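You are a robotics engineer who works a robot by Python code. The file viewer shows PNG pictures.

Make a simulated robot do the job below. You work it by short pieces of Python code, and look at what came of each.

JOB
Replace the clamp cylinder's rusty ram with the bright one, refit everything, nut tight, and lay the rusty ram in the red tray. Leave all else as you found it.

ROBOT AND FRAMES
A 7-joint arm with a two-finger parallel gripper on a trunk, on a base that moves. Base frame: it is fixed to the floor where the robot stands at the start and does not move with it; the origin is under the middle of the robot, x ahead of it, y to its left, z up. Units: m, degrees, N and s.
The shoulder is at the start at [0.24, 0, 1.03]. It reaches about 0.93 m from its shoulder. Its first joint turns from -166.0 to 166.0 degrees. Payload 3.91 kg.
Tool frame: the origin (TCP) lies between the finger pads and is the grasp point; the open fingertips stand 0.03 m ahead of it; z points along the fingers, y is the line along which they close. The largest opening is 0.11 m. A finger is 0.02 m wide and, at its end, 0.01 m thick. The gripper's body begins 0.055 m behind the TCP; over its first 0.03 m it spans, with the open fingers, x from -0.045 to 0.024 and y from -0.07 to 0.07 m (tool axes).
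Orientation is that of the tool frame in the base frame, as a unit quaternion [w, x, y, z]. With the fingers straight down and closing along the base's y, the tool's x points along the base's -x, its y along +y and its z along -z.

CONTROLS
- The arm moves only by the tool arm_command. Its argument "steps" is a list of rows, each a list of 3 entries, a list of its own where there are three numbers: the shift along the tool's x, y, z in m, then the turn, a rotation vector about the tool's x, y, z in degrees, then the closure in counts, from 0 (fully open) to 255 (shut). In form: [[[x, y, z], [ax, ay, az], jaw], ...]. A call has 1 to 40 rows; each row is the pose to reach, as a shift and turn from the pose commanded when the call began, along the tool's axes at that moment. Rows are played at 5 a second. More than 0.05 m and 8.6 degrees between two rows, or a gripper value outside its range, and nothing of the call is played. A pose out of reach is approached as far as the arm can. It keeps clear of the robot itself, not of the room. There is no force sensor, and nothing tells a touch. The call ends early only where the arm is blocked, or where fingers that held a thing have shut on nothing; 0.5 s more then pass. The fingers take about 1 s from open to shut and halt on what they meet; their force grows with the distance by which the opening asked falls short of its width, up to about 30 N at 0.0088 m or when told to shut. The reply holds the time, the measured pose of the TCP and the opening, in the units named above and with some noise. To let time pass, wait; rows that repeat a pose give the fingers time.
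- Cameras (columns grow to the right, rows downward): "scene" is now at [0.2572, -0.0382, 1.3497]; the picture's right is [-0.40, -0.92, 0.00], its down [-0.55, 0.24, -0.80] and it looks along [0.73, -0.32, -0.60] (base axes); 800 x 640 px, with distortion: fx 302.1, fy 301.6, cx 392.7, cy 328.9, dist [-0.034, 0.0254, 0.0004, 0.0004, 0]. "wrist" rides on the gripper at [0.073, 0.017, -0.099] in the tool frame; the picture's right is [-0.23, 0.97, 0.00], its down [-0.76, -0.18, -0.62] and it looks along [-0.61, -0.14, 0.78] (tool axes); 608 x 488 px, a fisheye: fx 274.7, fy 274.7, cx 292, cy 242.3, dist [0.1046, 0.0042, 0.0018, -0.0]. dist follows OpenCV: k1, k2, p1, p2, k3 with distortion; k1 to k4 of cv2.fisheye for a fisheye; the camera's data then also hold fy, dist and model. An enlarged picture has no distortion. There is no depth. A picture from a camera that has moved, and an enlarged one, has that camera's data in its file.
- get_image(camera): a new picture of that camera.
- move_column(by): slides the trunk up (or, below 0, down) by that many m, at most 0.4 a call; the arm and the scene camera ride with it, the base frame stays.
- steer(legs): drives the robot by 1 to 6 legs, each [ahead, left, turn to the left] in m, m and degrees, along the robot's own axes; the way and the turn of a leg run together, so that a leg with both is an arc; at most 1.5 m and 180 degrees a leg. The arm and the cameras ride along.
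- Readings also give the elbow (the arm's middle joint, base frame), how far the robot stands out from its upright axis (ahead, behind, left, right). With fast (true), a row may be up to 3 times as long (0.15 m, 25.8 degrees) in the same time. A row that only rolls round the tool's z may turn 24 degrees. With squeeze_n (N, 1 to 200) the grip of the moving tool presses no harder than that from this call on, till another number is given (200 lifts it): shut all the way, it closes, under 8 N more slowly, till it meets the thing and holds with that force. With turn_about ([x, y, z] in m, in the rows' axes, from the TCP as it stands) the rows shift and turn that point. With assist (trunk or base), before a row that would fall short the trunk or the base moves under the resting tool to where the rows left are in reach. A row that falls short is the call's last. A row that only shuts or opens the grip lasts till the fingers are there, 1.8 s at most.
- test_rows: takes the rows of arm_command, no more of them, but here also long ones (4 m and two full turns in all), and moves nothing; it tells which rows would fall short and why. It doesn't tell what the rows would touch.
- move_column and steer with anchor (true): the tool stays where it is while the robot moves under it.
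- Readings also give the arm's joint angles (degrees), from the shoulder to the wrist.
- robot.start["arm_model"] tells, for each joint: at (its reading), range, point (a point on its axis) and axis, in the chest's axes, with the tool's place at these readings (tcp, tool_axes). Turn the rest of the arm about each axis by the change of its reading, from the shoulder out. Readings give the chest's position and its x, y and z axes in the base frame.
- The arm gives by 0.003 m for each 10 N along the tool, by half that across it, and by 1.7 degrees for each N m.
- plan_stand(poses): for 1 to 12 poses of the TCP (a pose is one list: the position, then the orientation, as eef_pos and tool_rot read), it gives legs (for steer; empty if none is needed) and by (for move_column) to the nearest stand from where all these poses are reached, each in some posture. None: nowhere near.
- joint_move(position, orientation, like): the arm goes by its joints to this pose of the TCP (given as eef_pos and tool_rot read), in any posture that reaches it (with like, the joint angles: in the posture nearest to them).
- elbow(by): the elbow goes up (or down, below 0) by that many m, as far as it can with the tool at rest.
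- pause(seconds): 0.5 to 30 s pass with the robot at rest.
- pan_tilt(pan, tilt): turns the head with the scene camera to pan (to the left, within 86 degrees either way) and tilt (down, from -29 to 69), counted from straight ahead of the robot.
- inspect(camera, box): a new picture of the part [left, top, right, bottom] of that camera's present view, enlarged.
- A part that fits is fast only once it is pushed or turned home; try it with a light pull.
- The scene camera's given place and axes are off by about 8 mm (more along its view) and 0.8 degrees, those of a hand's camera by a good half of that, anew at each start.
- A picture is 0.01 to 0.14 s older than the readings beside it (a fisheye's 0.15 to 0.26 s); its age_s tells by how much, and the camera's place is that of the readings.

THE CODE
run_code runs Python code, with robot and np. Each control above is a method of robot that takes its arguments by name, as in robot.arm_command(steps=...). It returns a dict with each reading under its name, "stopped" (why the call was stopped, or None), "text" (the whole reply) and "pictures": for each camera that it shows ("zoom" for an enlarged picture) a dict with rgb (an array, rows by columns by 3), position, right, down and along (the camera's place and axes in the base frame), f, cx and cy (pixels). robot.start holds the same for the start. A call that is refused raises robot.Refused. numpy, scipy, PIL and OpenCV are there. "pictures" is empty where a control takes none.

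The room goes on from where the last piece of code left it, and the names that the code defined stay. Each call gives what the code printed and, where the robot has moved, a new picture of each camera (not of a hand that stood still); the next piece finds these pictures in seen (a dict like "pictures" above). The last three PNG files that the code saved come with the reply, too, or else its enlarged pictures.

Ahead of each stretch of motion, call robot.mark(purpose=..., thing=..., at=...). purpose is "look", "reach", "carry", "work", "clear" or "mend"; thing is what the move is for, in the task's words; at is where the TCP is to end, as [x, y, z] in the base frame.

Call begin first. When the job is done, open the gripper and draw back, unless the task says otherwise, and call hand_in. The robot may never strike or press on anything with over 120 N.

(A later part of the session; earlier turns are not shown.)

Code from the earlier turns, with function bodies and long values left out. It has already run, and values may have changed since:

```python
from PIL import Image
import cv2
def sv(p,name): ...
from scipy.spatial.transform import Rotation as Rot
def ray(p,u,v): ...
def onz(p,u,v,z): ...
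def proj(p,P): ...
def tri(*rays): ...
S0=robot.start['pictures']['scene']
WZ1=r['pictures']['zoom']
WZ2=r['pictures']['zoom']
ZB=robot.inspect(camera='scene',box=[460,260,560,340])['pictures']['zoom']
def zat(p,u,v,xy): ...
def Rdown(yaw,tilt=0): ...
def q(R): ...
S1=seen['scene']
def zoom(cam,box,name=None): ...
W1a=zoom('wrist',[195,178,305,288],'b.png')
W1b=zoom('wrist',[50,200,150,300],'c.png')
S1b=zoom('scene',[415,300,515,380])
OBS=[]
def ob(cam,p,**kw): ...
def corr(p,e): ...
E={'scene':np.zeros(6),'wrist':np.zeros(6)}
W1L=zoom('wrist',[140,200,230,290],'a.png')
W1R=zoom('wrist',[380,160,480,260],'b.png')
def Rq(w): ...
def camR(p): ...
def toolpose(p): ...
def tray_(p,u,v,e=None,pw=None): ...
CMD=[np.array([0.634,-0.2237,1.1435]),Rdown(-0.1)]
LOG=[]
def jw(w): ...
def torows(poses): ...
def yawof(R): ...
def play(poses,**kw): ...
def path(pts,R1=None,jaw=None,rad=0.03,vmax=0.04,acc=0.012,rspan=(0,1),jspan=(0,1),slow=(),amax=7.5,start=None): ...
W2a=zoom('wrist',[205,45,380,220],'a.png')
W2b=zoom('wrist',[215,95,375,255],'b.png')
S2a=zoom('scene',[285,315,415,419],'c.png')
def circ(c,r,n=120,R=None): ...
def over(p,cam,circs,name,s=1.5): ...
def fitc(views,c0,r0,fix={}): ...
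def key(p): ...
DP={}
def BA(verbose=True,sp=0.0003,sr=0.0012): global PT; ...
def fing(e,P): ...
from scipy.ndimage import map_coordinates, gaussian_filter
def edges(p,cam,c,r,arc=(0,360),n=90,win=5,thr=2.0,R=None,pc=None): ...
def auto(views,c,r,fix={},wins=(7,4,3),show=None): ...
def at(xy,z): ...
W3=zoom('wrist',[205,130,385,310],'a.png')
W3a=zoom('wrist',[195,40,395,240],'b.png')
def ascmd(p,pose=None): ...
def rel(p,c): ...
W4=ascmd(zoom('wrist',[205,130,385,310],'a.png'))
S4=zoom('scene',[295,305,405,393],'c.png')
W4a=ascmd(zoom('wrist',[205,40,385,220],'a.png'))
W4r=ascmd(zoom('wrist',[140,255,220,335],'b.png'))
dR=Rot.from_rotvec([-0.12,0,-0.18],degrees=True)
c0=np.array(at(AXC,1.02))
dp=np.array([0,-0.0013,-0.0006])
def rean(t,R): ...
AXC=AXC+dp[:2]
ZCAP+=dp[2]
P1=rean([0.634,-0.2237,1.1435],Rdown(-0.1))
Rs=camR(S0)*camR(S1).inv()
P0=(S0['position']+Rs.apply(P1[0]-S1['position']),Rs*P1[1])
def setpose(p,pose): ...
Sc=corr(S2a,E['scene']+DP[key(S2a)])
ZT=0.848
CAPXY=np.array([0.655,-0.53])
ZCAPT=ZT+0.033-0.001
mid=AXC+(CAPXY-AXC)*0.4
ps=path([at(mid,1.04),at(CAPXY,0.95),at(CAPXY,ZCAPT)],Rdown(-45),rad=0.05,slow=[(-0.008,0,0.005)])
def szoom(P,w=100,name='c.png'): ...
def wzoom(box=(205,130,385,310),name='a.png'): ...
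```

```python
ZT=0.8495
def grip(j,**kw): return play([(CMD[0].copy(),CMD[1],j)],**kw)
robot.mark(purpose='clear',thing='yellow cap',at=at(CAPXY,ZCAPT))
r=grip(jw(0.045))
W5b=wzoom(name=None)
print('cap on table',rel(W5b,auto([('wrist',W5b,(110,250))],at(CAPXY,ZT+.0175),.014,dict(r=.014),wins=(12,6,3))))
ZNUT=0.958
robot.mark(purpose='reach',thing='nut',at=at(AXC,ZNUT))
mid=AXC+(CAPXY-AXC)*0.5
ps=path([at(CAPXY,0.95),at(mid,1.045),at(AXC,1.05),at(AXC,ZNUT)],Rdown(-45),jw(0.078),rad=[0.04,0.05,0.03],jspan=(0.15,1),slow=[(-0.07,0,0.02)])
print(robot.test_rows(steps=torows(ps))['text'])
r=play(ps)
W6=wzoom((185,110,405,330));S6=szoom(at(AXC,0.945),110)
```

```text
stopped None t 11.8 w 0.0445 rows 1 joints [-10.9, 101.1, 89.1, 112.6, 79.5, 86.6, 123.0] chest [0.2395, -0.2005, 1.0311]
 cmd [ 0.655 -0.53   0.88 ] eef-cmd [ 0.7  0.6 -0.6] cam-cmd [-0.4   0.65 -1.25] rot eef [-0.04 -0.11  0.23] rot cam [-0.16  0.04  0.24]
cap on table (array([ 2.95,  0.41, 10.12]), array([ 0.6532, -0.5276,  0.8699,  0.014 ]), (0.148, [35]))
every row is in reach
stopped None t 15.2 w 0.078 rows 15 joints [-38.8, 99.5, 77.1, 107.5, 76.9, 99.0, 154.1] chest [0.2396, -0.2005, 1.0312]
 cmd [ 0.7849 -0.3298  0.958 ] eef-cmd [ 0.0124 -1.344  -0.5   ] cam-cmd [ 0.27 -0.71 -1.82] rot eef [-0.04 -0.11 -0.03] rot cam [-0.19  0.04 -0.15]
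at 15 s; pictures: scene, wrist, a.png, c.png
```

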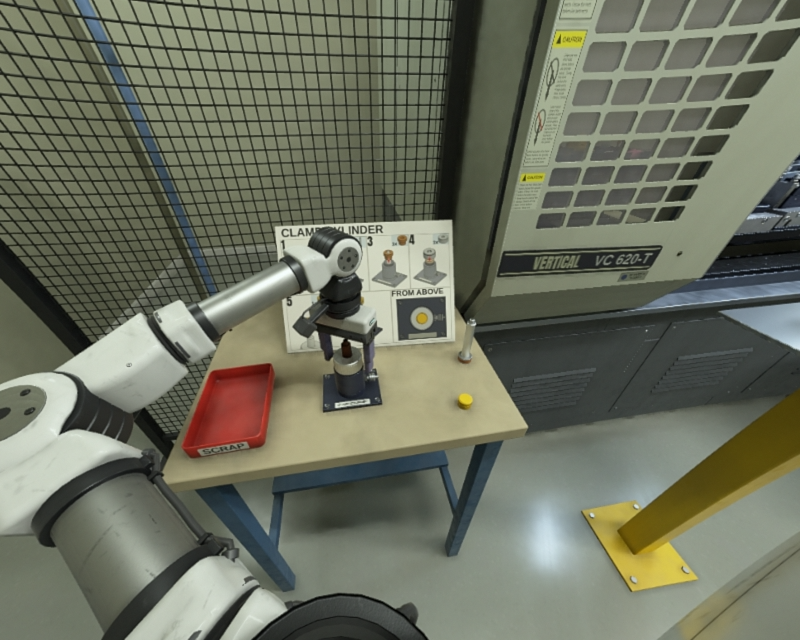

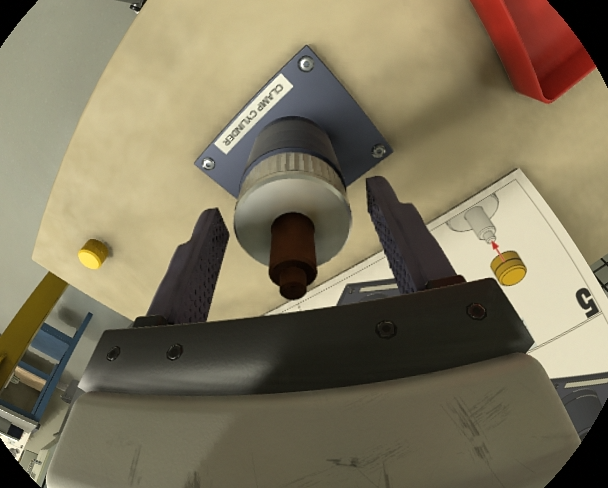

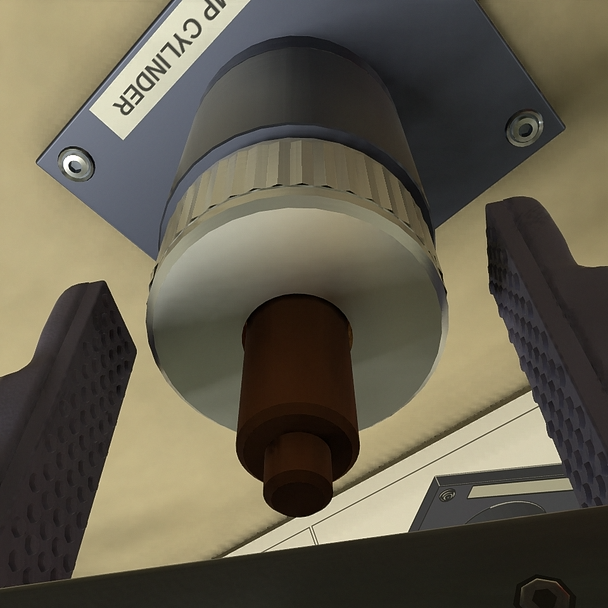

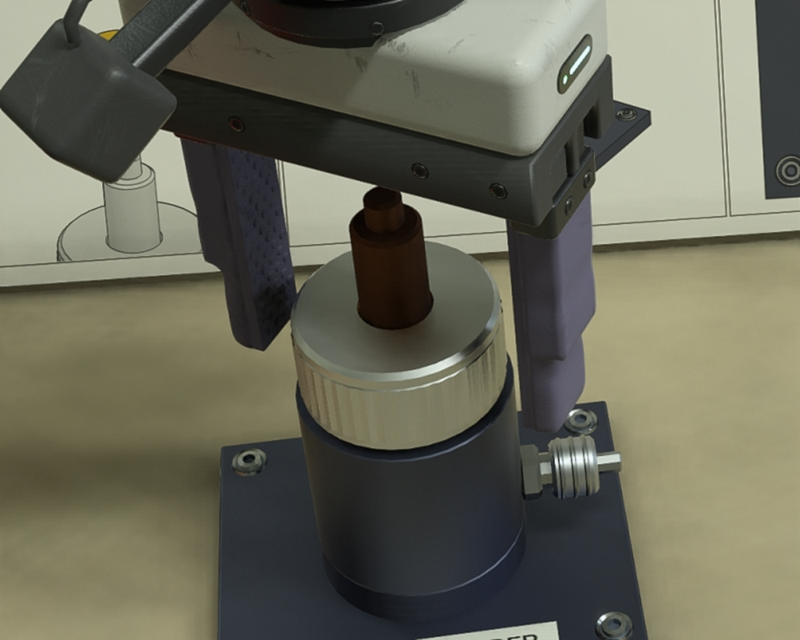

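```python
c3=auto([('wrist',W6,(-70,70))],at(AXC,.9515),.0263,dict(z=.9515),wins=(8,4,3));print('nut top',rel(W6,c3))
c5=auto([('wrist',W6,[(95,150),(210,265)])],at(AXC,.950),.0278,dict(z=.95),wins=(8,4,3));print('nut rim',rel(W6,c5))
c4=auto([('wrist',W6,(-85,85))],at(AXC,.952),.0102,dict(z=.9515),wins=(8,4,3));print('nut hole',rel(W6,c4))
c6=auto([('wrist',W6,[(95,135),(225,265)])],at(AXC,.979),.0095,dict(z=.979),wins=(10,5,3));print('shoulder',rel(W6,c6))
c7=auto([('wrist',W6,[(100,260)])],at(AXC,.988),.005,dict(z=.988),wins=(12,5,3));print('spigot',rel(W6,c7))
over(W6,'wrist',[(c[0][:3],c[0][3]) for c in (c3,c4,c5,c6,c7)],'a.png')
NH0=auto([('scene',S6,(-85,85))],at(AXC,.9515),.0102,dict(z=.9515),wins=(10,5,3));print(NH0)
print(auto([('scene',S4,(-85,85))],at(AXC,.9515),.0102,dict(z=.9515),wins=(10,5,3)))
def turn(deg,dz,jaw,xy=None,step=20,ease=True,start=None):
    p0,R0=start or CMD
    n=int(np.ceil(abs(deg)/step))+(1 if ease else 0)
    w=np.ones(n)
    if ease: w[0]=w[-1]=0.5
    f=np.cumsum(w)/w.sum()
    p1=np.array(at(p0 if xy is None else xy,p0[2]+dz))
    return [(p0+(p1-p0)*x,R0*Rot.from_rotvec([0,0,-deg*x],degrees=True),jaw) for x in f]
ps=turn(315,0.0026,255);print(np.array(torows(ps),dtype=object)[[0,8,9,10,-1]])
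```

```text
nut top (array([1.73, 0.15, 6.5 ]), array([ 0.7838, -0.3284,  0.9515,  0.0262]), (0.035, [32]))
nut rim (array([ 1.28, -0.08,  8.  ]), array([ 0.7839, -0.3289,  0.95  ,  0.027 ]), (0.247, [26]))
nut hole (array([1.76, 0.16, 6.5 ]), array([ 0.7838, -0.3284,  0.9515,  0.0101]), (0.024, [42]))
shoulder (array([  1.67,   0.17, -21.  ]), array([ 0.7838, -0.3285,  0.979 ,  0.0094]), (0.022, [20]))
spigot (array([  1.35,   0.1 , -30.  ]), array([ 0.784 , -0.3287,  0.988 ,  0.0048]), (0.11, [39]))
(array([ 0.7846, -0.3289,  0.9515,  0.0102]), 0.052, [42])
(array([ 0.7849, -0.3289,  0.9515,  0.0102]), 0.049, [42])
[[list([-9.950255243076248e-21, -5.007417855408828e-37, -8.12500000000327e-05])
  list([-3.5354716593362746e-31, 1.7677358296681373e-31, -9.843750000000004])
  255]
 [list([-1.6915433913222823e-19, -8.512610354191586e-36, -0.0013812500000000007])
  list([0.0, 0.0, -167.34375]) 255]
 [list([-1.8905484961838073e-19, -9.514093925273351e-36, -0.0015437500000000663])
  list([-0.0, 2.136024204832714e-30, 172.96875000000003]) 255]
 [list([-2.0895536010451962e-19, -1.0515577496354433e-35, -0.0017062500000000207])
  list([-0.0, -1.941884770135027e-30, 153.28125]) 255]
 [list([-3.1840816777831754e-19, -1.602373713730209e-35, -0.002600000000000047])
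  list([-3.623542183127206e-31, 7.247084366254412e-31, 45.00000000000003])
  255]]
at 15 s; pictures: a.png
```

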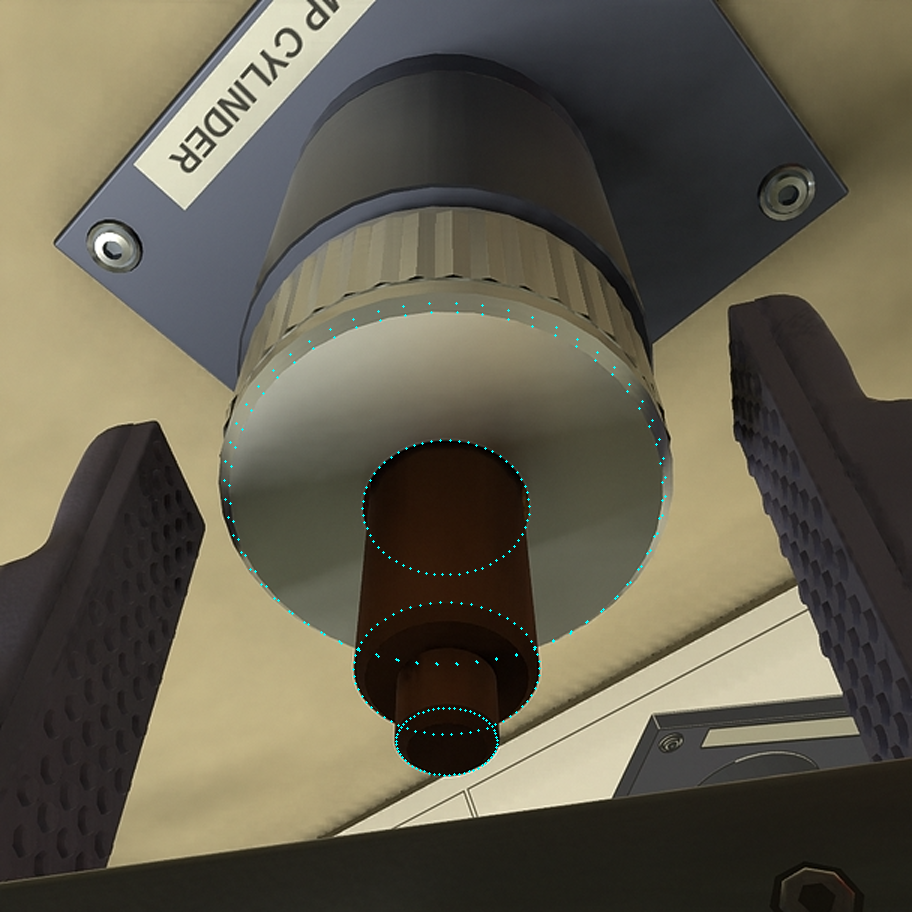

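```python
W6b=wzoom((185,110,405,330),None);print(W6b['age_s'],W6['age_s'],np.abs(W6b['rgb'].astype(int)-W6['rgb']).mean())
for p in (W2b,W3,W4,W4a,W6,W6b):
    c3=auto([('wrist',p,(-70,70))],at(AXC,.9515),.0263,dict(z=.9515),wins=(8,4,3));print('nut top',rel(p,c3))
print(toolpose(robot.get_image(camera='wrist')['pictures']['wrist'])[0]-CMD[0])
sv(dict(rgb=W6b['rgb'][::4,::4]),'a.png')
```

```text
0.222 0.222 0.9051039141851339
nut top (array([-2.05, -1.98, 94.45]), array([ 0.7851, -0.3299,  0.9515,  0.0263]), (0.038, [34]))
nut top (array([-1.49,  0.08, 62.1 ]), array([ 0.786 , -0.3309,  0.9515,  0.0279]), (0.235, [30]))
nut top (array([-2.02, -0.33, 84.1 ]), array([ 0.7861, -0.3316,  0.9515,  0.0282]), (0.226, [30]))
nut top (array([-2.06, -0.34, 84.1 ]), array([ 0.7861, -0.3316,  0.9515,  0.0282]), (0.286, [32]))
nut top (array([1.73, 0.15, 6.5 ]), array([ 0.7838, -0.3284,  0.9515,  0.0262]), (0.035, [32]))
nut top (array([1.77, 0.17, 6.5 ]), array([ 0.7838, -0.3284,  0.9515,  0.0262]), (0.125, [33]))
[ 0.0003 -0.0007 -0.0018]
at 15 s; pictures: a.png
```

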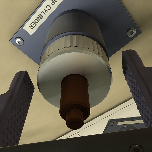

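```python
p=CMD[0]+CMD[1].apply([0.0009,0,0])
robot.mark(purpose='reach',thing='nut',at=at(p,p[2]))
r=play([(p,CMD[1],jw(0.066)),(p,CMD[1],255)])
W7=wzoom((185,110,405,330),'a.png');S7=szoom(at(AXC,0.945),110)
W7a=wzoom((185,35,405,255),'b.png')
def nutfit(p,z,show=True):
    c4=auto([('wrist',p,(-85,85))],at(p['tcp'],z),.01025,dict(z=z),wins=(12,5,3))
    c3=auto([('wrist',p,(-85,85))],c4[0][:3],c4[0][3]*.0265/.01025,dict(z=z),wins=(4,3,2))
    pc=corr(p,E['wrist']);X=pc['position']+(c3[0][:3]-pc['position'])*.0265/c3[0][3]
    if show: print('hole',rel(p,c4),'\ntop',rel(p,c3),'\n -> in tool',(p['R'].inv().apply(X-p['tcp'])*1000).round(2),X)
    return X
nutfit(W7,.9515)
```

```text
stopped None t 16.8 w 0.0557 rows 2 joints [-39.0, 99.5, 77.1, 107.7, 76.9, 99.0, 154.0] chest [0.2396, -0.2005, 1.0312]
 cmd [ 0.7843 -0.3291  0.958 ] eef-cmd [-0.2512 -1.0804 -0.6   ] cam-cmd [ 1.23  0.12 -2.74] rot eef [-0.04 -0.11 -0.03] rot cam [-0.15 -0.13 -0.13]
hole (array([-0.26, -0.34,  6.5 ]), array([ 0.7842, -0.3295,  0.9515,  0.0103]), (0.092, [42])) 
top (array([-0.37, -0.34,  6.5 ]), array([ 0.7843, -0.3296,  0.9515,  0.0266]), (0.049, [40])) 
 -> in tool [ 0.03 -0.25  5.95] [ 0.784  -0.3293  0.9521]
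at 17 s; pictures: scene, wrist, a.png, c.png, b.png
```

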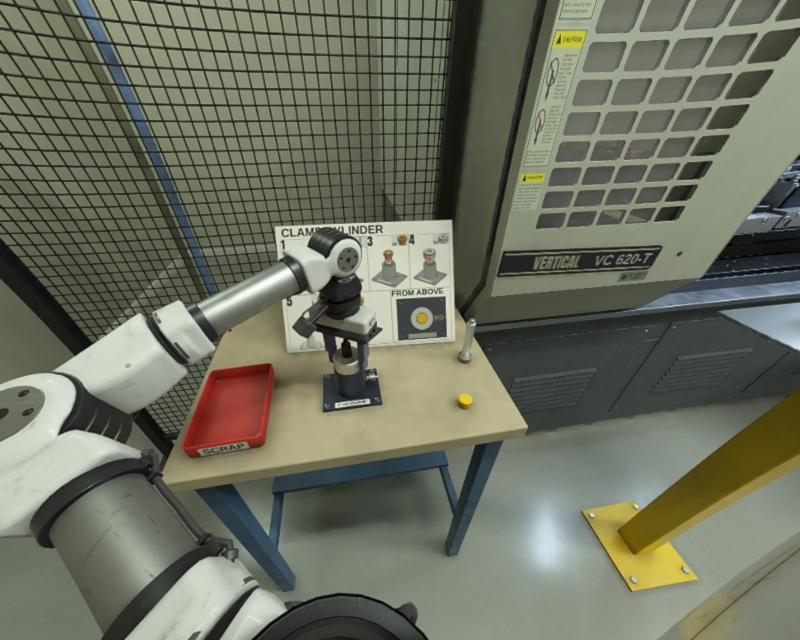

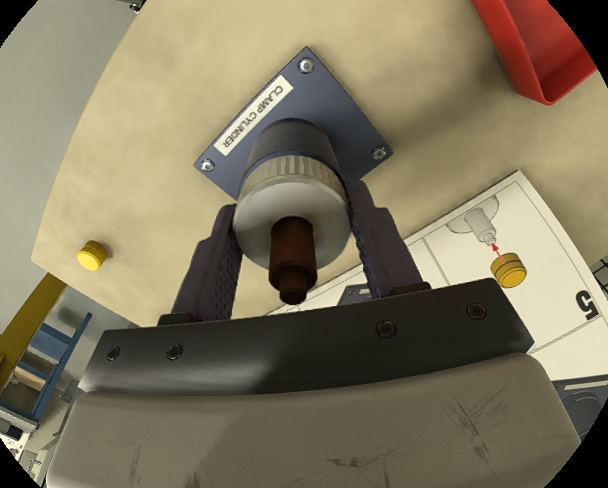

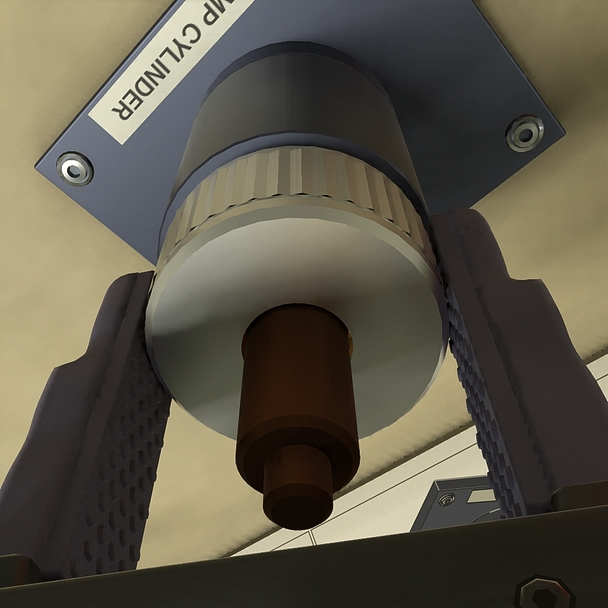

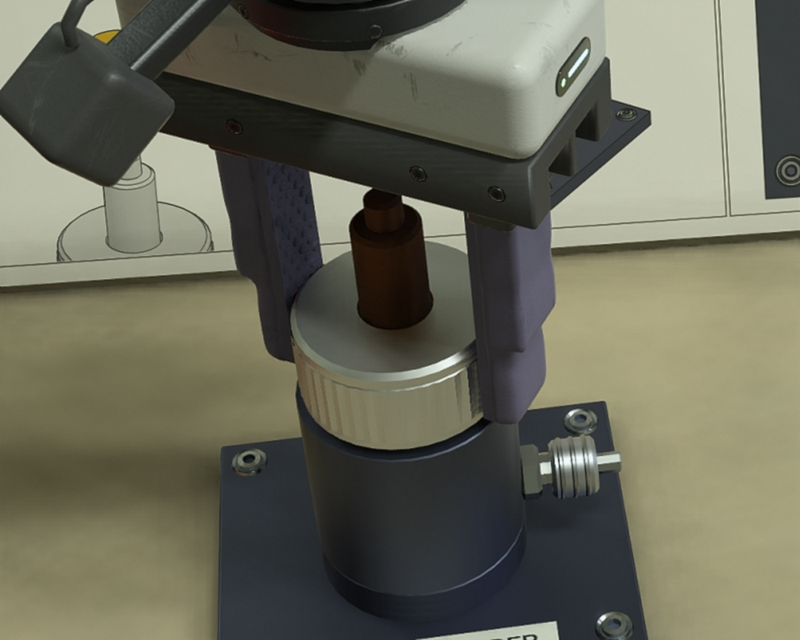

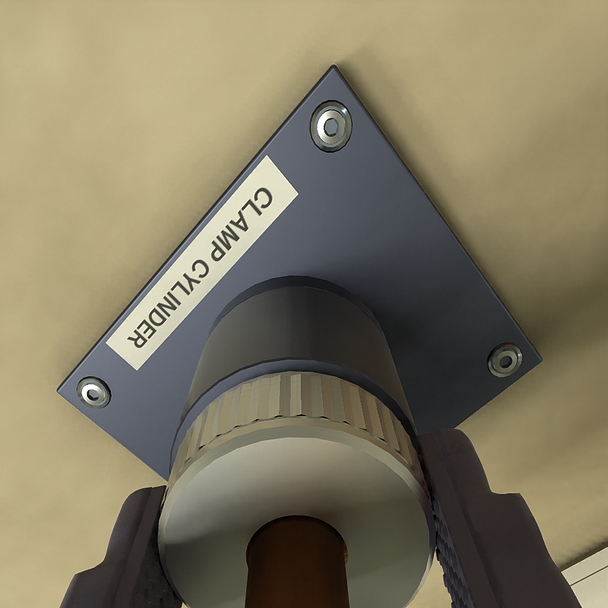

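```python
AXN=CMD[0][:2].copy()
def torows(poses):
    p0,R0=CMD;rows=[];prev=np.zeros(3)
    for p,R,j in poses:
        rv=(R0.inv()*R).as_rotvec(degrees=True);a=np.linalg.norm(rv)
        if a>1e-6:
            alt=rv*(a-360)/a
            if np.linalg.norm(alt-prev)<np.linalg.norm(rv-prev): rv=alt
        prev=rv
        rows.append([[round(float(x),6) for x in R0.inv().apply(np.array(p)-p0)],[round(float(x),4) for x in rv],int(round(j))])
    return rows
ps=turn(315,0.0026,255)
t=robot.test_rows(steps=torows(ps))['text'];print(t)
if t.startswith('every'):
    robot.mark(purpose='work',thing='nut',at=at(AXN,ZNUT+0.0026))
    r=play(ps)
    W8=wzoom((185,110,405,330),'a.png');S8=szoom(at(AXC,0.945),110)
    nutfit(W8,.9545)
```

```text
every row is in reach
stopped None t 20.8 w 0.0557 rows 17 joints [-40.8, 110.2, 84.4, 107.7, 69.1, 88.9, -158.2] chest [0.2396, -0.2007, 1.0312]
 cmd [ 0.7843 -0.3291  0.9606] eef-cmd [-0.1512 -0.1804 -1.8   ] cam-cmd [ 0.62  0.36 -1.94] rot eef [0.   0.   0.32] rot cam [-0.11  0.06  0.22]
hole (array([ 0.19, -0.26,  6.1 ]), array([ 0.784 , -0.3289,  0.9545,  0.0101]), (0.132, [42])) 
top (array([-0.09, -0.28,  6.1 ]), array([ 0.784 , -0.3292,  0.9545,  0.0265]), (0.049, [42])) 
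 -> in tool [ 0.03 -0.25  5.94] [ 0.784  -0.3291  0.9547]
at 21 s; pictures: scene, wrist, a.png, c.png
```

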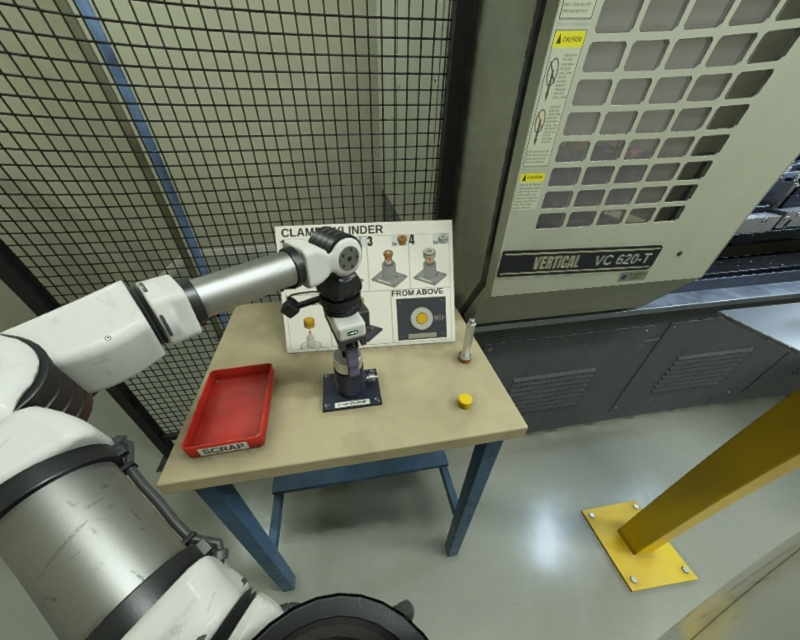

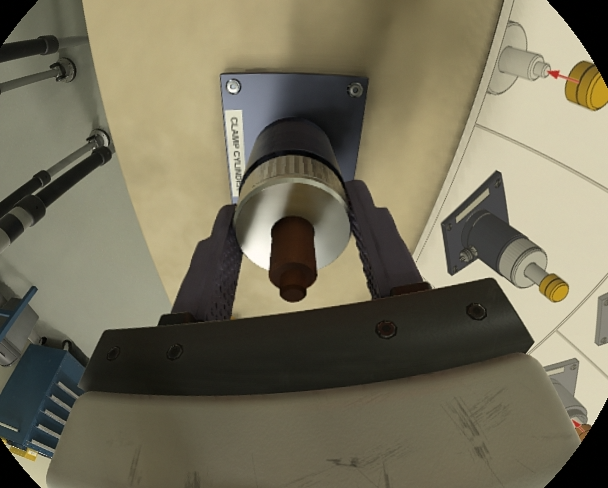

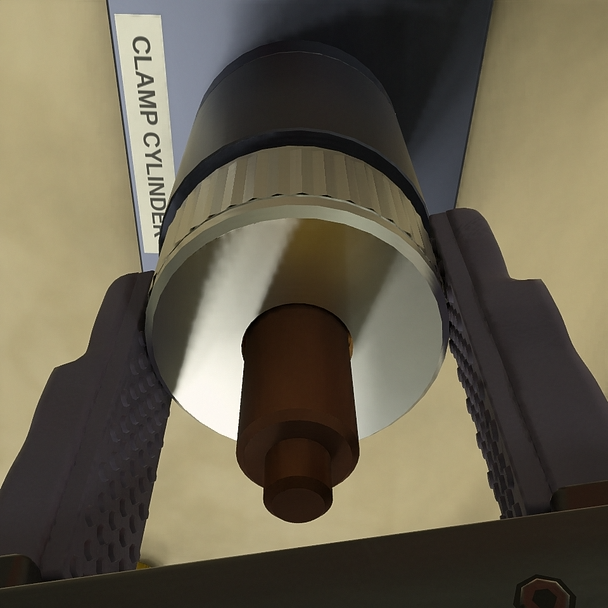

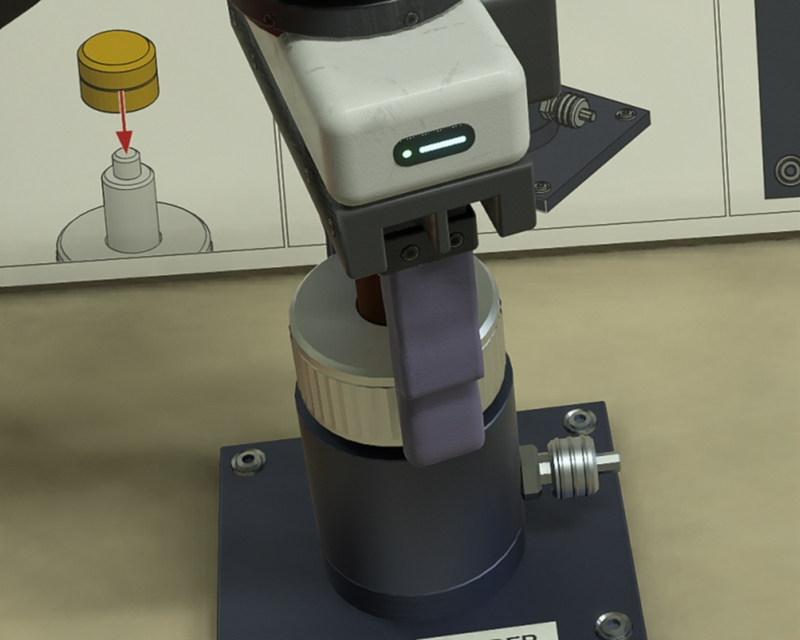

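```python
def ramfit(p,z=0.979,rr=0.0095,show=True,w=10):
    c6=auto([('wrist',p,[(95,135),(225,265)])],at(p['tcp'],z),rr,dict(z=z),wins=(w,5,3))
    pc=corr(p,E['wrist']);o=pc['position'];d=c6[0][:3]-o
    X=o+d*rr/c6[0][3]
    ot=p['R'].inv().apply(o-p['tcp']);dt=p['R'].inv().apply(d)
    if show: print('shoulder',rel(p,c6),'-> by radius',(p['R'].inv().apply(X-p['tcp'])*1000).round(2),'on axis',((ot-dt*ot[0]/dt[0])*1000).round(2))
    return X
def onaxis(p,u,v,r=0):
    o,d=ray(corr(p,E['wrist']),u,v);o=p['R'].inv().apply(o-p['tcp']);d=p['R'].inv().apply(d)
    a=o[:2]/np.linalg.norm(o[:2]);t=(r-o[:2]@a)/(d[:2]@a);return ((o+t*d)*1000).round(2)
def tipv(p,u=298,v0=490,v1=545):
    g=gaussian_filter(p['rgb'].astype(float).sum(2),1)[v0:v1,u-4:u+5].mean(1);d=np.gradient(g);i=d.argmax()
    return v0+i+0.5*(d[i-1]-d[i+1])/(d[i-1]-2*d[i]+d[i+1])
for p in (W7,W8):
    ramfit(p);v=tipv(p);print(v,onaxis(p,298,v,-0.0045))
im=np.vstack([cv2.resize(p['rgb'][120:250,170:430],None,fx=3,fy=3,interpolation=cv2.INTER_CUBIC) for p in (W7,W8)]);Image.fromarray(im).save('a.png')
im=np.hstack([cv2.resize(p['rgb'][280:490,280:420],None,fx=3.5,fy=3.5,interpolation=cv2.INTER_CUBIC) for p in (S7,S8)]);Image.fromarray(im).save('b.png')
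```

```text
shoulder (array([ -0.85,  -0.4 , -21.  ]), array([ 0.7846, -0.33  ,  0.979 ,  0.0096]), (0.017, [20])) -> by radius [ -0.01  -0.22 -21.83] on axis [  0.    -0.22 -21.84]
529.8288126765838 [ -4.37  -1.08 -31.6 ]
shoulder (array([ -2.07,  -0.68, -18.4 ]), array([ 0.7836, -0.3312,  0.979 ,  0.0098]), (0.024, [20])) -> by radius [  0.12  -0.2  -20.6 ] on axis [  0.    -0.23 -20.47]
522.5571361961325 [ -4.37  -1.07 -30.28]
at 21 s; pictures: a.png, b.png
```

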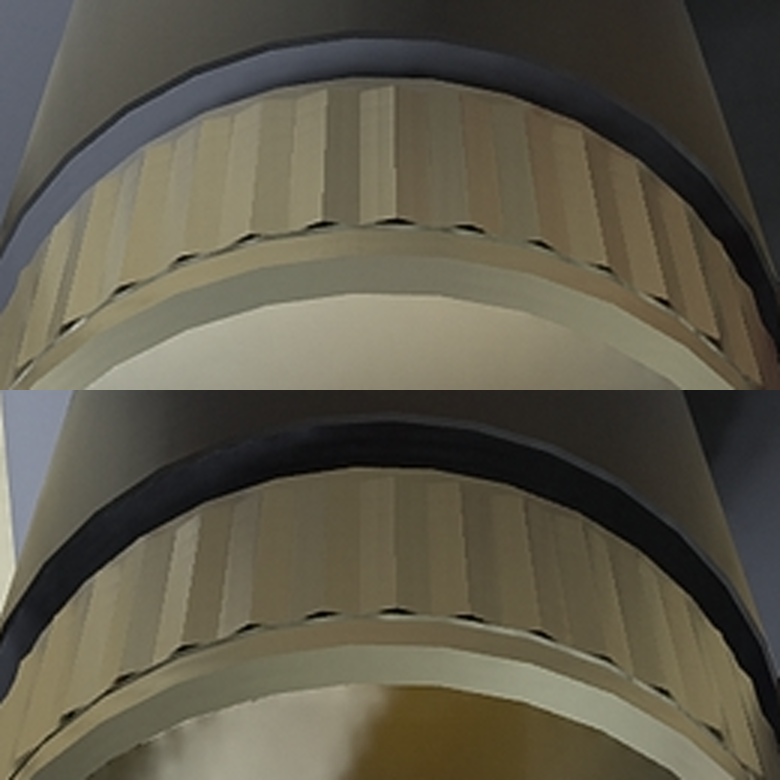

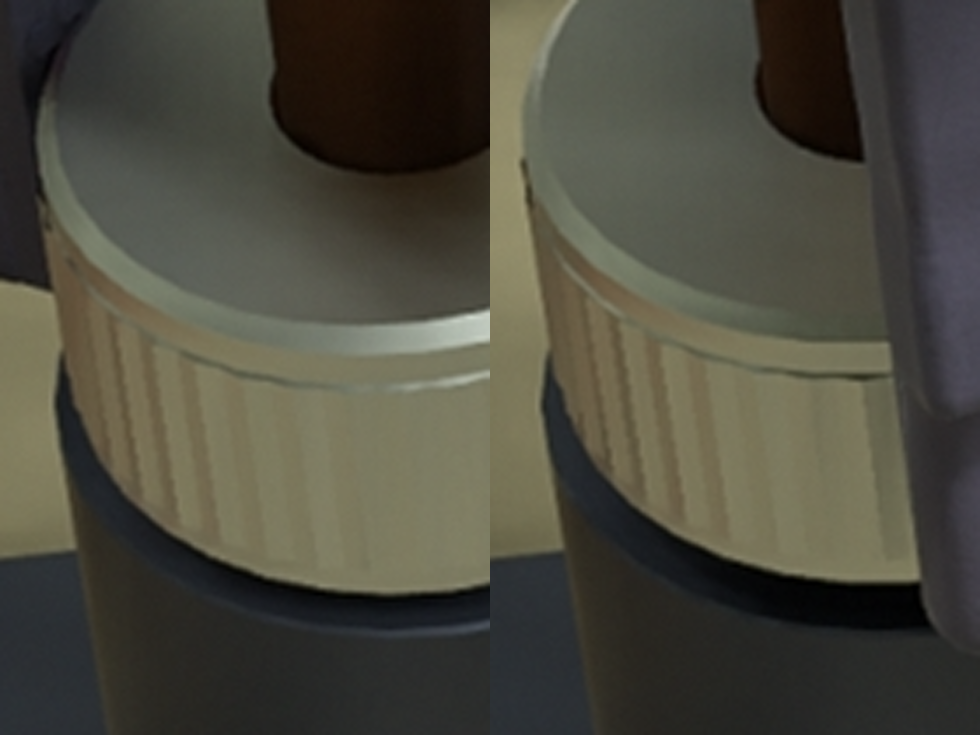

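```python
def rewind(deg,z,xy=None):
    robot.mark(purpose='reach',thing='nut',at=at(CMD[0] if xy is None else xy,z))
    ps=[(CMD[0].copy(),CMD[1],jw(0.068))]+turn(deg,z-CMD[0][2],jw(0.068),step=23,xy=xy)
    ps+=[(ps[-1][0],ps[-1][1],255)]
    t=robot.test_rows(steps=torows(ps))['text'];assert t.startswith('every'),t
    return play(ps)
def screw(deg,dz,step=21,**kw):
    robot.mark(purpose='work',thing='nut',at=at(CMD[0],CMD[0][2]+dz))
    ps=turn(deg,dz,255,step=step)
    t=robot.test_rows(steps=torows(ps))['text'];assert t.startswith('every'),t
    return play(ps,**kw)
r=rewind(-315,ZNUT+0.0013)
W9=wzoom((185,110,405,330),None);nutfit(W9,.9534);ramfit(W9,.9798)
r=screw(315,0.0031)
W10=wzoom((185,110,405,330),'a.png');S10=szoom(at(AXC,0.945),110)
nutfit(W10,CMD[0][2]-.006);ramfit(W10,CMD[0][2]+.0185)
```

```text
stopped None t 25.9 w 0.0555 rows 17 joints [-38.6, 98.5, 76.2, 107.4, 77.3, 100.5, 153.9] chest [0.2396, -0.2005, 1.0314]
 cmd [ 0.7843 -0.3291  0.9593] eef-cmd [-0.2512 -0.5804  0.5   ] cam-cmd [ 0.93 -0.26 -0.84] rot eef [ 0.03  0.36 -0.18] rot cam [ 0.04  0.43 -0.15]
hole (array([ 0.12, -0.22,  5.9 ]), array([ 0.784 , -0.3292,  0.9534,  0.0102]), (0.023, [42])) 
top (array([ 0.08, -0.24,  5.9 ]), array([ 0.784 , -0.3292,  0.9534,  0.0264]), (0.041, [40])) 
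 -> in tool [-0.14 -0.29  6.2 ] [ 0.7841 -0.3294  0.9531]
shoulder (array([  0.1 ,  -0.28, -20.5 ]), array([ 0.784 , -0.3292,  0.9798,  0.0095]), (0.024, [20])) -> by radius [ -0.1   -0.32 -20.3 ] on axis [  0.   -0.3 -20.4]
stopped None t 29.6 w 0.0555 rows 16 joints [-41.0, 113.2, 86.3, 107.6, 66.7, 86.4, -156.7] chest [0.2409, -0.2013, 1.0309]
 cmd [ 0.7843 -0.3291  0.9624] eef-cmd [ 0.8488 -0.0804 -2.4   ] cam-cmd [-0.22  0.03 -3.43] rot eef [ 0.    0.16 -0.08] rot cam [-0.01  0.22 -0.08]
hole (array([ 0.02, -0.23,  6.  ]), array([ 0.784 , -0.3291,  0.9564,  0.0102]), (0.09, [42])) 
top (array([-0.11, -0.25,  6.  ]), array([ 0.784 , -0.3292,  0.9564,  0.0265]), (0.046, [42])) 
 -> in tool [-0.26 -0.28  6.21] [ 0.784  -0.3294  0.9562]
shoulder (array([ -0.68,  -0.38, -18.5 ]), array([ 0.7839, -0.3298,  0.9809,  0.0096]), (0.008, [20])) -> by radius [ -0.16  -0.27 -19.02] on axis [  0.    -0.24 -19.19]
at 30 s; pictures: scene, wrist, a.png, c.png
```

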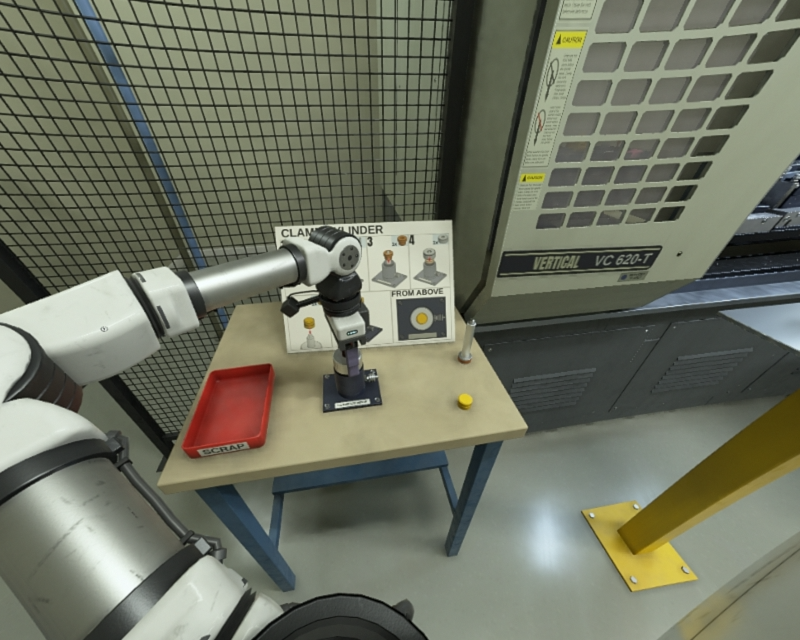

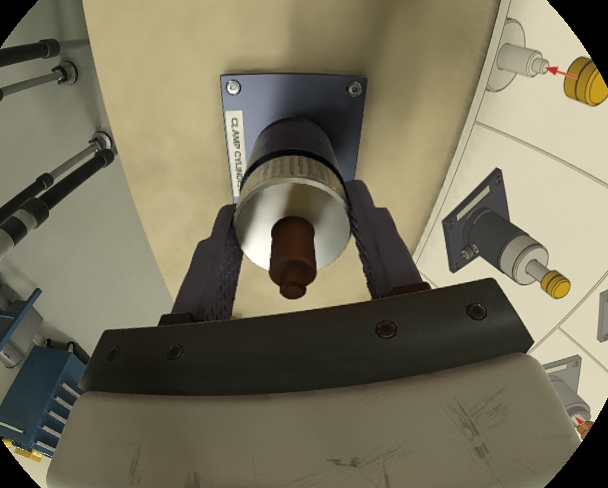

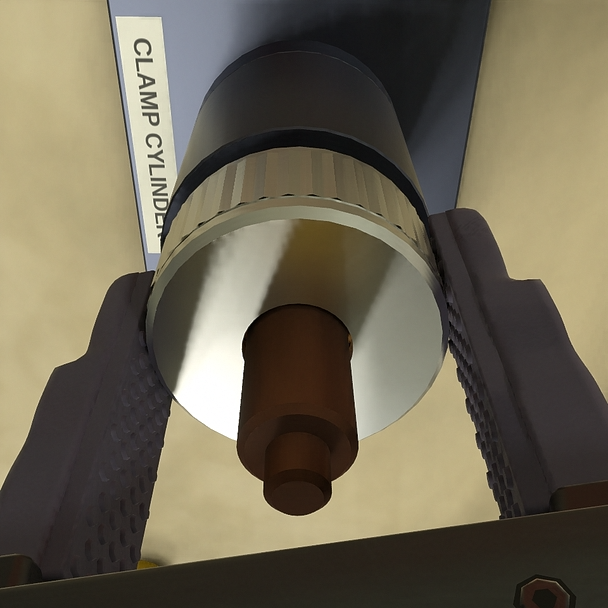

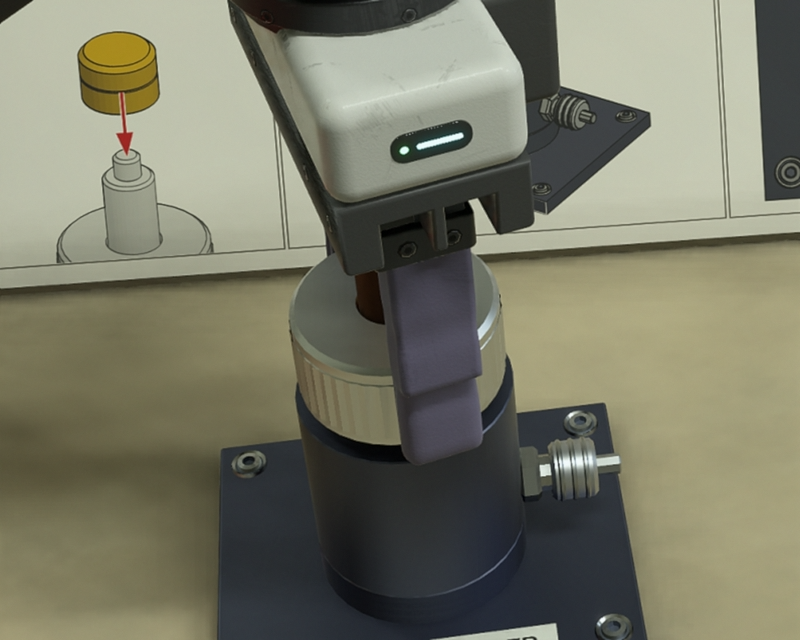

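```python
robot.mark(purpose='reach',thing='nut',at=at(CMD[0],ZNUT+0.0026))
ps=[(CMD[0]-[0,0,0.0],CMD[1],jw(0.068))]+turn(-315,ZNUT+0.0026-CMD[0][2],jw(0.068),step=23)
r=play(ps)
W11=wzoom((185,110,405,330),'a.png');nutfit(W11,CMD[0][2]-.006);ramfit(W11,CMD[0][2]+.019)
```

```text
stopped None t 33.7 w 0.0688 rows 16 joints [-38.9, 99.5, 76.8, 107.6, 76.8, 99.6, 154.0] chest [0.2406, -0.2011, 1.0305]
 cmd [ 0.7843 -0.3291  0.9606] eef-cmd [ 0.6488  0.2196 -1.    ] cam-cmd [ 0.31 -0.87 -2.28] rot eef [ 0.    0.   -0.03] rot cam [-0.07  0.23 -0.04]
hole (array([-0.48, -0.02,  6.  ]), array([ 0.7846, -0.3295,  0.9546,  0.0102]), (0.024, [42])) 
top (array([-0.53, -0.05,  6.  ]), array([ 0.7846, -0.3295,  0.9546,  0.0265]), (0.064, [40])) 
 -> in tool [-0.65 -0.07  6.16] [ 0.7847 -0.3296  0.9544]
shoulder (array([ -0.66,  -0.06, -19.  ]), array([ 0.7847, -0.3296,  0.9796,  0.0095]), (0.018, [20])) -> by radius [ -0.67  -0.06 -18.98] on axis [  0.     0.08 -19.67]
at 34 s; pictures: scene, wrist, a.png
```

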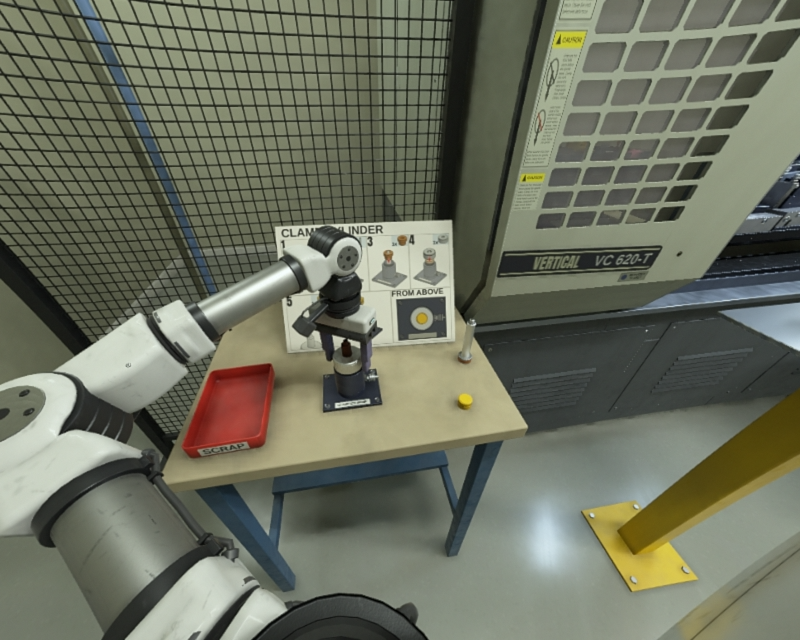

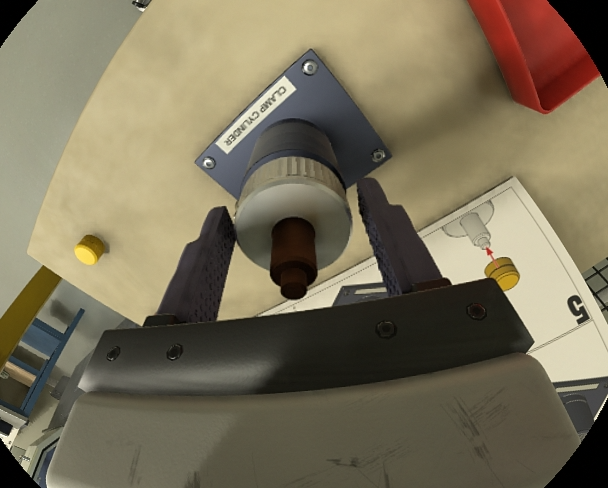

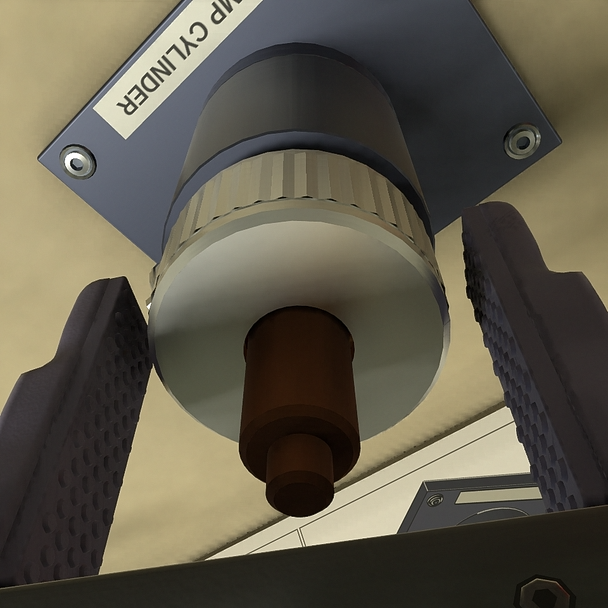

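```python
p=CMD[0]+CMD[1].apply([-0.0004,0.0001,0])
r=play([(p,CMD[1],jw(0.062)),(p,CMD[1],255)])
W12=wzoom((185,110,405,330),None);nutfit(W12,CMD[0][2]-.006);ramfit(W12,CMD[0][2]+.019)
r=screw(315,0.0031)
W13=wzoom((185,110,405,330),'a.png');S13=szoom(at(AXC,0.945),110)
nutfit(W13,CMD[0][2]-.006);ramfit(W13,CMD[0][2]+.017)
```

```text
stopped None t 34.9 w 0.0559 rows 2 joints [-38.9, 99.5, 76.8, 107.6, 76.8, 99.6, 154.0] chest [0.2407, -0.2011, 1.0304]
 cmd [ 0.7846 -0.3293  0.9606] eef-cmd [ 0.6953  0.6318 -1.1   ] cam-cmd [ 0.28 -0.34 -2.3 ] rot eef [ 0.    0.   -0.03] rot cam [-0.02  0.19  0.01]
hole (array([-0.77, -0.27,  6.  ]), array([ 0.785 , -0.3301,  0.9546,  0.0103]), (0.026, [42])) 
top (array([-0.81, -0.29,  6.  ]), array([ 0.785 , -0.3301,  0.9546,  0.0266]), (0.048, [39])) 
 -> in tool [-0.62 -0.25  5.75] [ 0.7849 -0.3299  0.9549]
shoulder (array([ -1.07,  -0.32, -19.  ]), array([ 0.7851, -0.3303,  0.9796,  0.0095]), (0.025, [20])) -> by radius [ -0.74  -0.25 -19.33] on axis [  0.    -0.09 -20.07]
stopped None t 38.6 w 0.0559 rows 16 joints [-41.0, 111.7, 85.0, 107.6, 67.9, 88.0, -157.7] chest [0.2399, -0.2001, 1.0311]
 cmd [ 0.7846 -0.3293  0.9637] eef-cmd [ 0.0953 -0.1682 -1.3   ] cam-cmd [ 0.02  0.87 -4.72] rot eef [-0.08  0.08  0.16] rot cam [0.11 0.07 0.19]
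hole (array([-0.76, -0.28,  6.  ]), array([ 0.7843, -0.3301,  0.9577,  0.0102]), (0.078, [42])) 
top (array([-0.85, -0.28,  6.  ]), array([ 0.7843, -0.3302,  0.9577,  0.0266]), (0.034, [41])) 
 -> in tool [-0.71 -0.25  5.81] [ 0.7844 -0.33    0.9579]
shoulder (array([ -1.75,  -0.47, -17.  ]), array([ 0.7841, -0.3311,  0.9807,  0.0096]), (0.018, [20])) -> by radius [ -0.7   -0.24 -18.08] on axis [  0.    -0.09 -18.79]
at 39 s; pictures: scene, wrist, a.png, c.png
```

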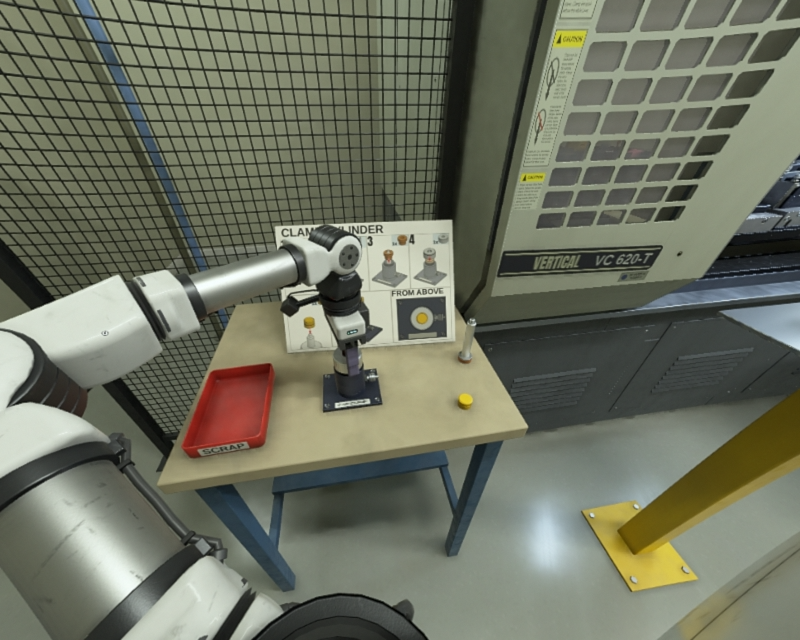

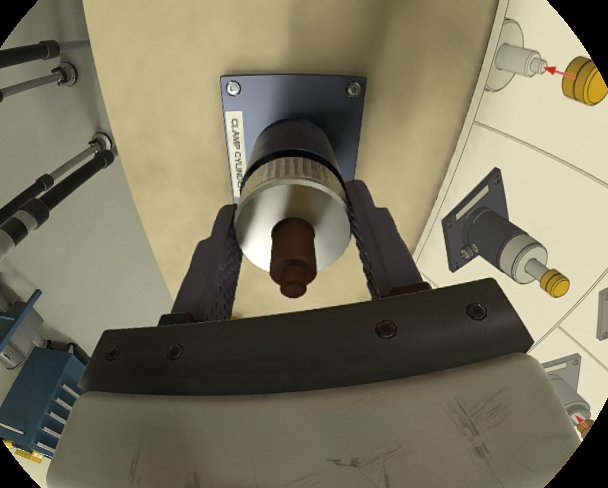

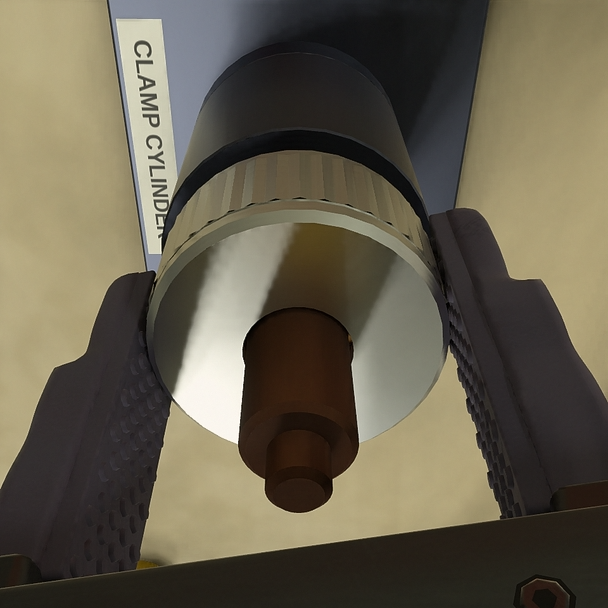

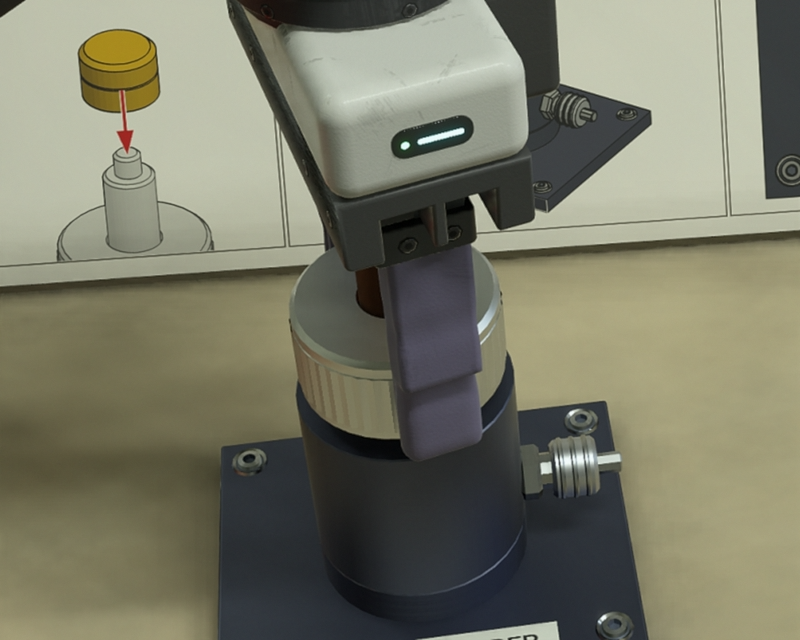

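```python
r=rewind(-315,ZNUT+0.0039)
W14=wzoom((185,110,405,330),None);nutfit(W14,CMD[0][2]-.006);ramfit(W14,CMD[0][2]+.018)
r=screw(315,0.0031)
W15=wzoom((185,110,405,330),'a.png');S15=szoom(at(AXC,0.945),110)
nutfit(W15,CMD[0][2]-.006);ramfit(W15,CMD[0][2]+.016)
```

```text
stopped None t 43.4 w 0.0556 rows 17 joints [-38.8, 99.0, 76.2, 107.4, 77.0, 100.2, 153.9] chest [0.2395, -0.2003, 1.0314]
 cmd [ 0.7846 -0.3293  0.9619] eef-cmd [ 0.5953 -0.2682  0.9   ] cam-cmd [ 1.28  0.03 -0.76] rot eef [-0.06  0.15  0.08] rot cam [-0.13  0.14 -0.05]
hole (array([-0.27, -0.25,  6.  ]), array([ 0.7846, -0.3297,  0.9559,  0.0102]), (0.018, [42])) 
top (array([-0.35, -0.28,  6.  ]), array([ 0.7847, -0.3298,  0.9559,  0.0265]), (0.048, [39])) 
 -> in tool [-0.42 -0.29  6.09] [ 0.7847 -0.3298  0.9558]
shoulder (array([ -0.11,  -0.23, -18.  ]), array([ 0.7845, -0.3296,  0.9799,  0.0095]), (0.027, [20])) -> by radius [ -0.28  -0.27 -17.83] on axis [  0.    -0.21 -18.12]
stopped None t 47.0 w 0.0556 rows 16 joints [-40.7, 110.3, 83.8, 107.3, 68.7, 89.7, -158.1] chest [0.2392, -0.2009, 1.0289]
 cmd [ 0.7846 -0.3293  0.965 ] eef-cmd [-0.3047  0.1318 -0.9   ] cam-cmd [ 0.06 -0.52 -3.  ] rot eef [-0.16  0.16  0.32] rot cam [-0.03  0.2   0.33]
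hole (array([-0.27, -0.26,  6.  ]), array([ 0.7843, -0.3296,  0.959 ,  0.0102]), (0.027, [42])) 
top (array([-0.37, -0.27,  6.  ]), array([ 0.7843, -0.3297,  0.959 ,  0.0265]), (0.05, [40])) 
 -> in tool [-0.48 -0.29  6.14] [ 0.7843 -0.3298  0.9589]
shoulder (array([ -0.9,  -0.4, -16. ]), array([ 0.7842, -0.3302,  0.981 ,  0.0095]), (0.029, [20])) -> by radius [ -0.6   -0.33 -16.31] on axis [  0.    -0.2  -16.94]
at 47 s; pictures: scene, wrist, a.png, c.png
```

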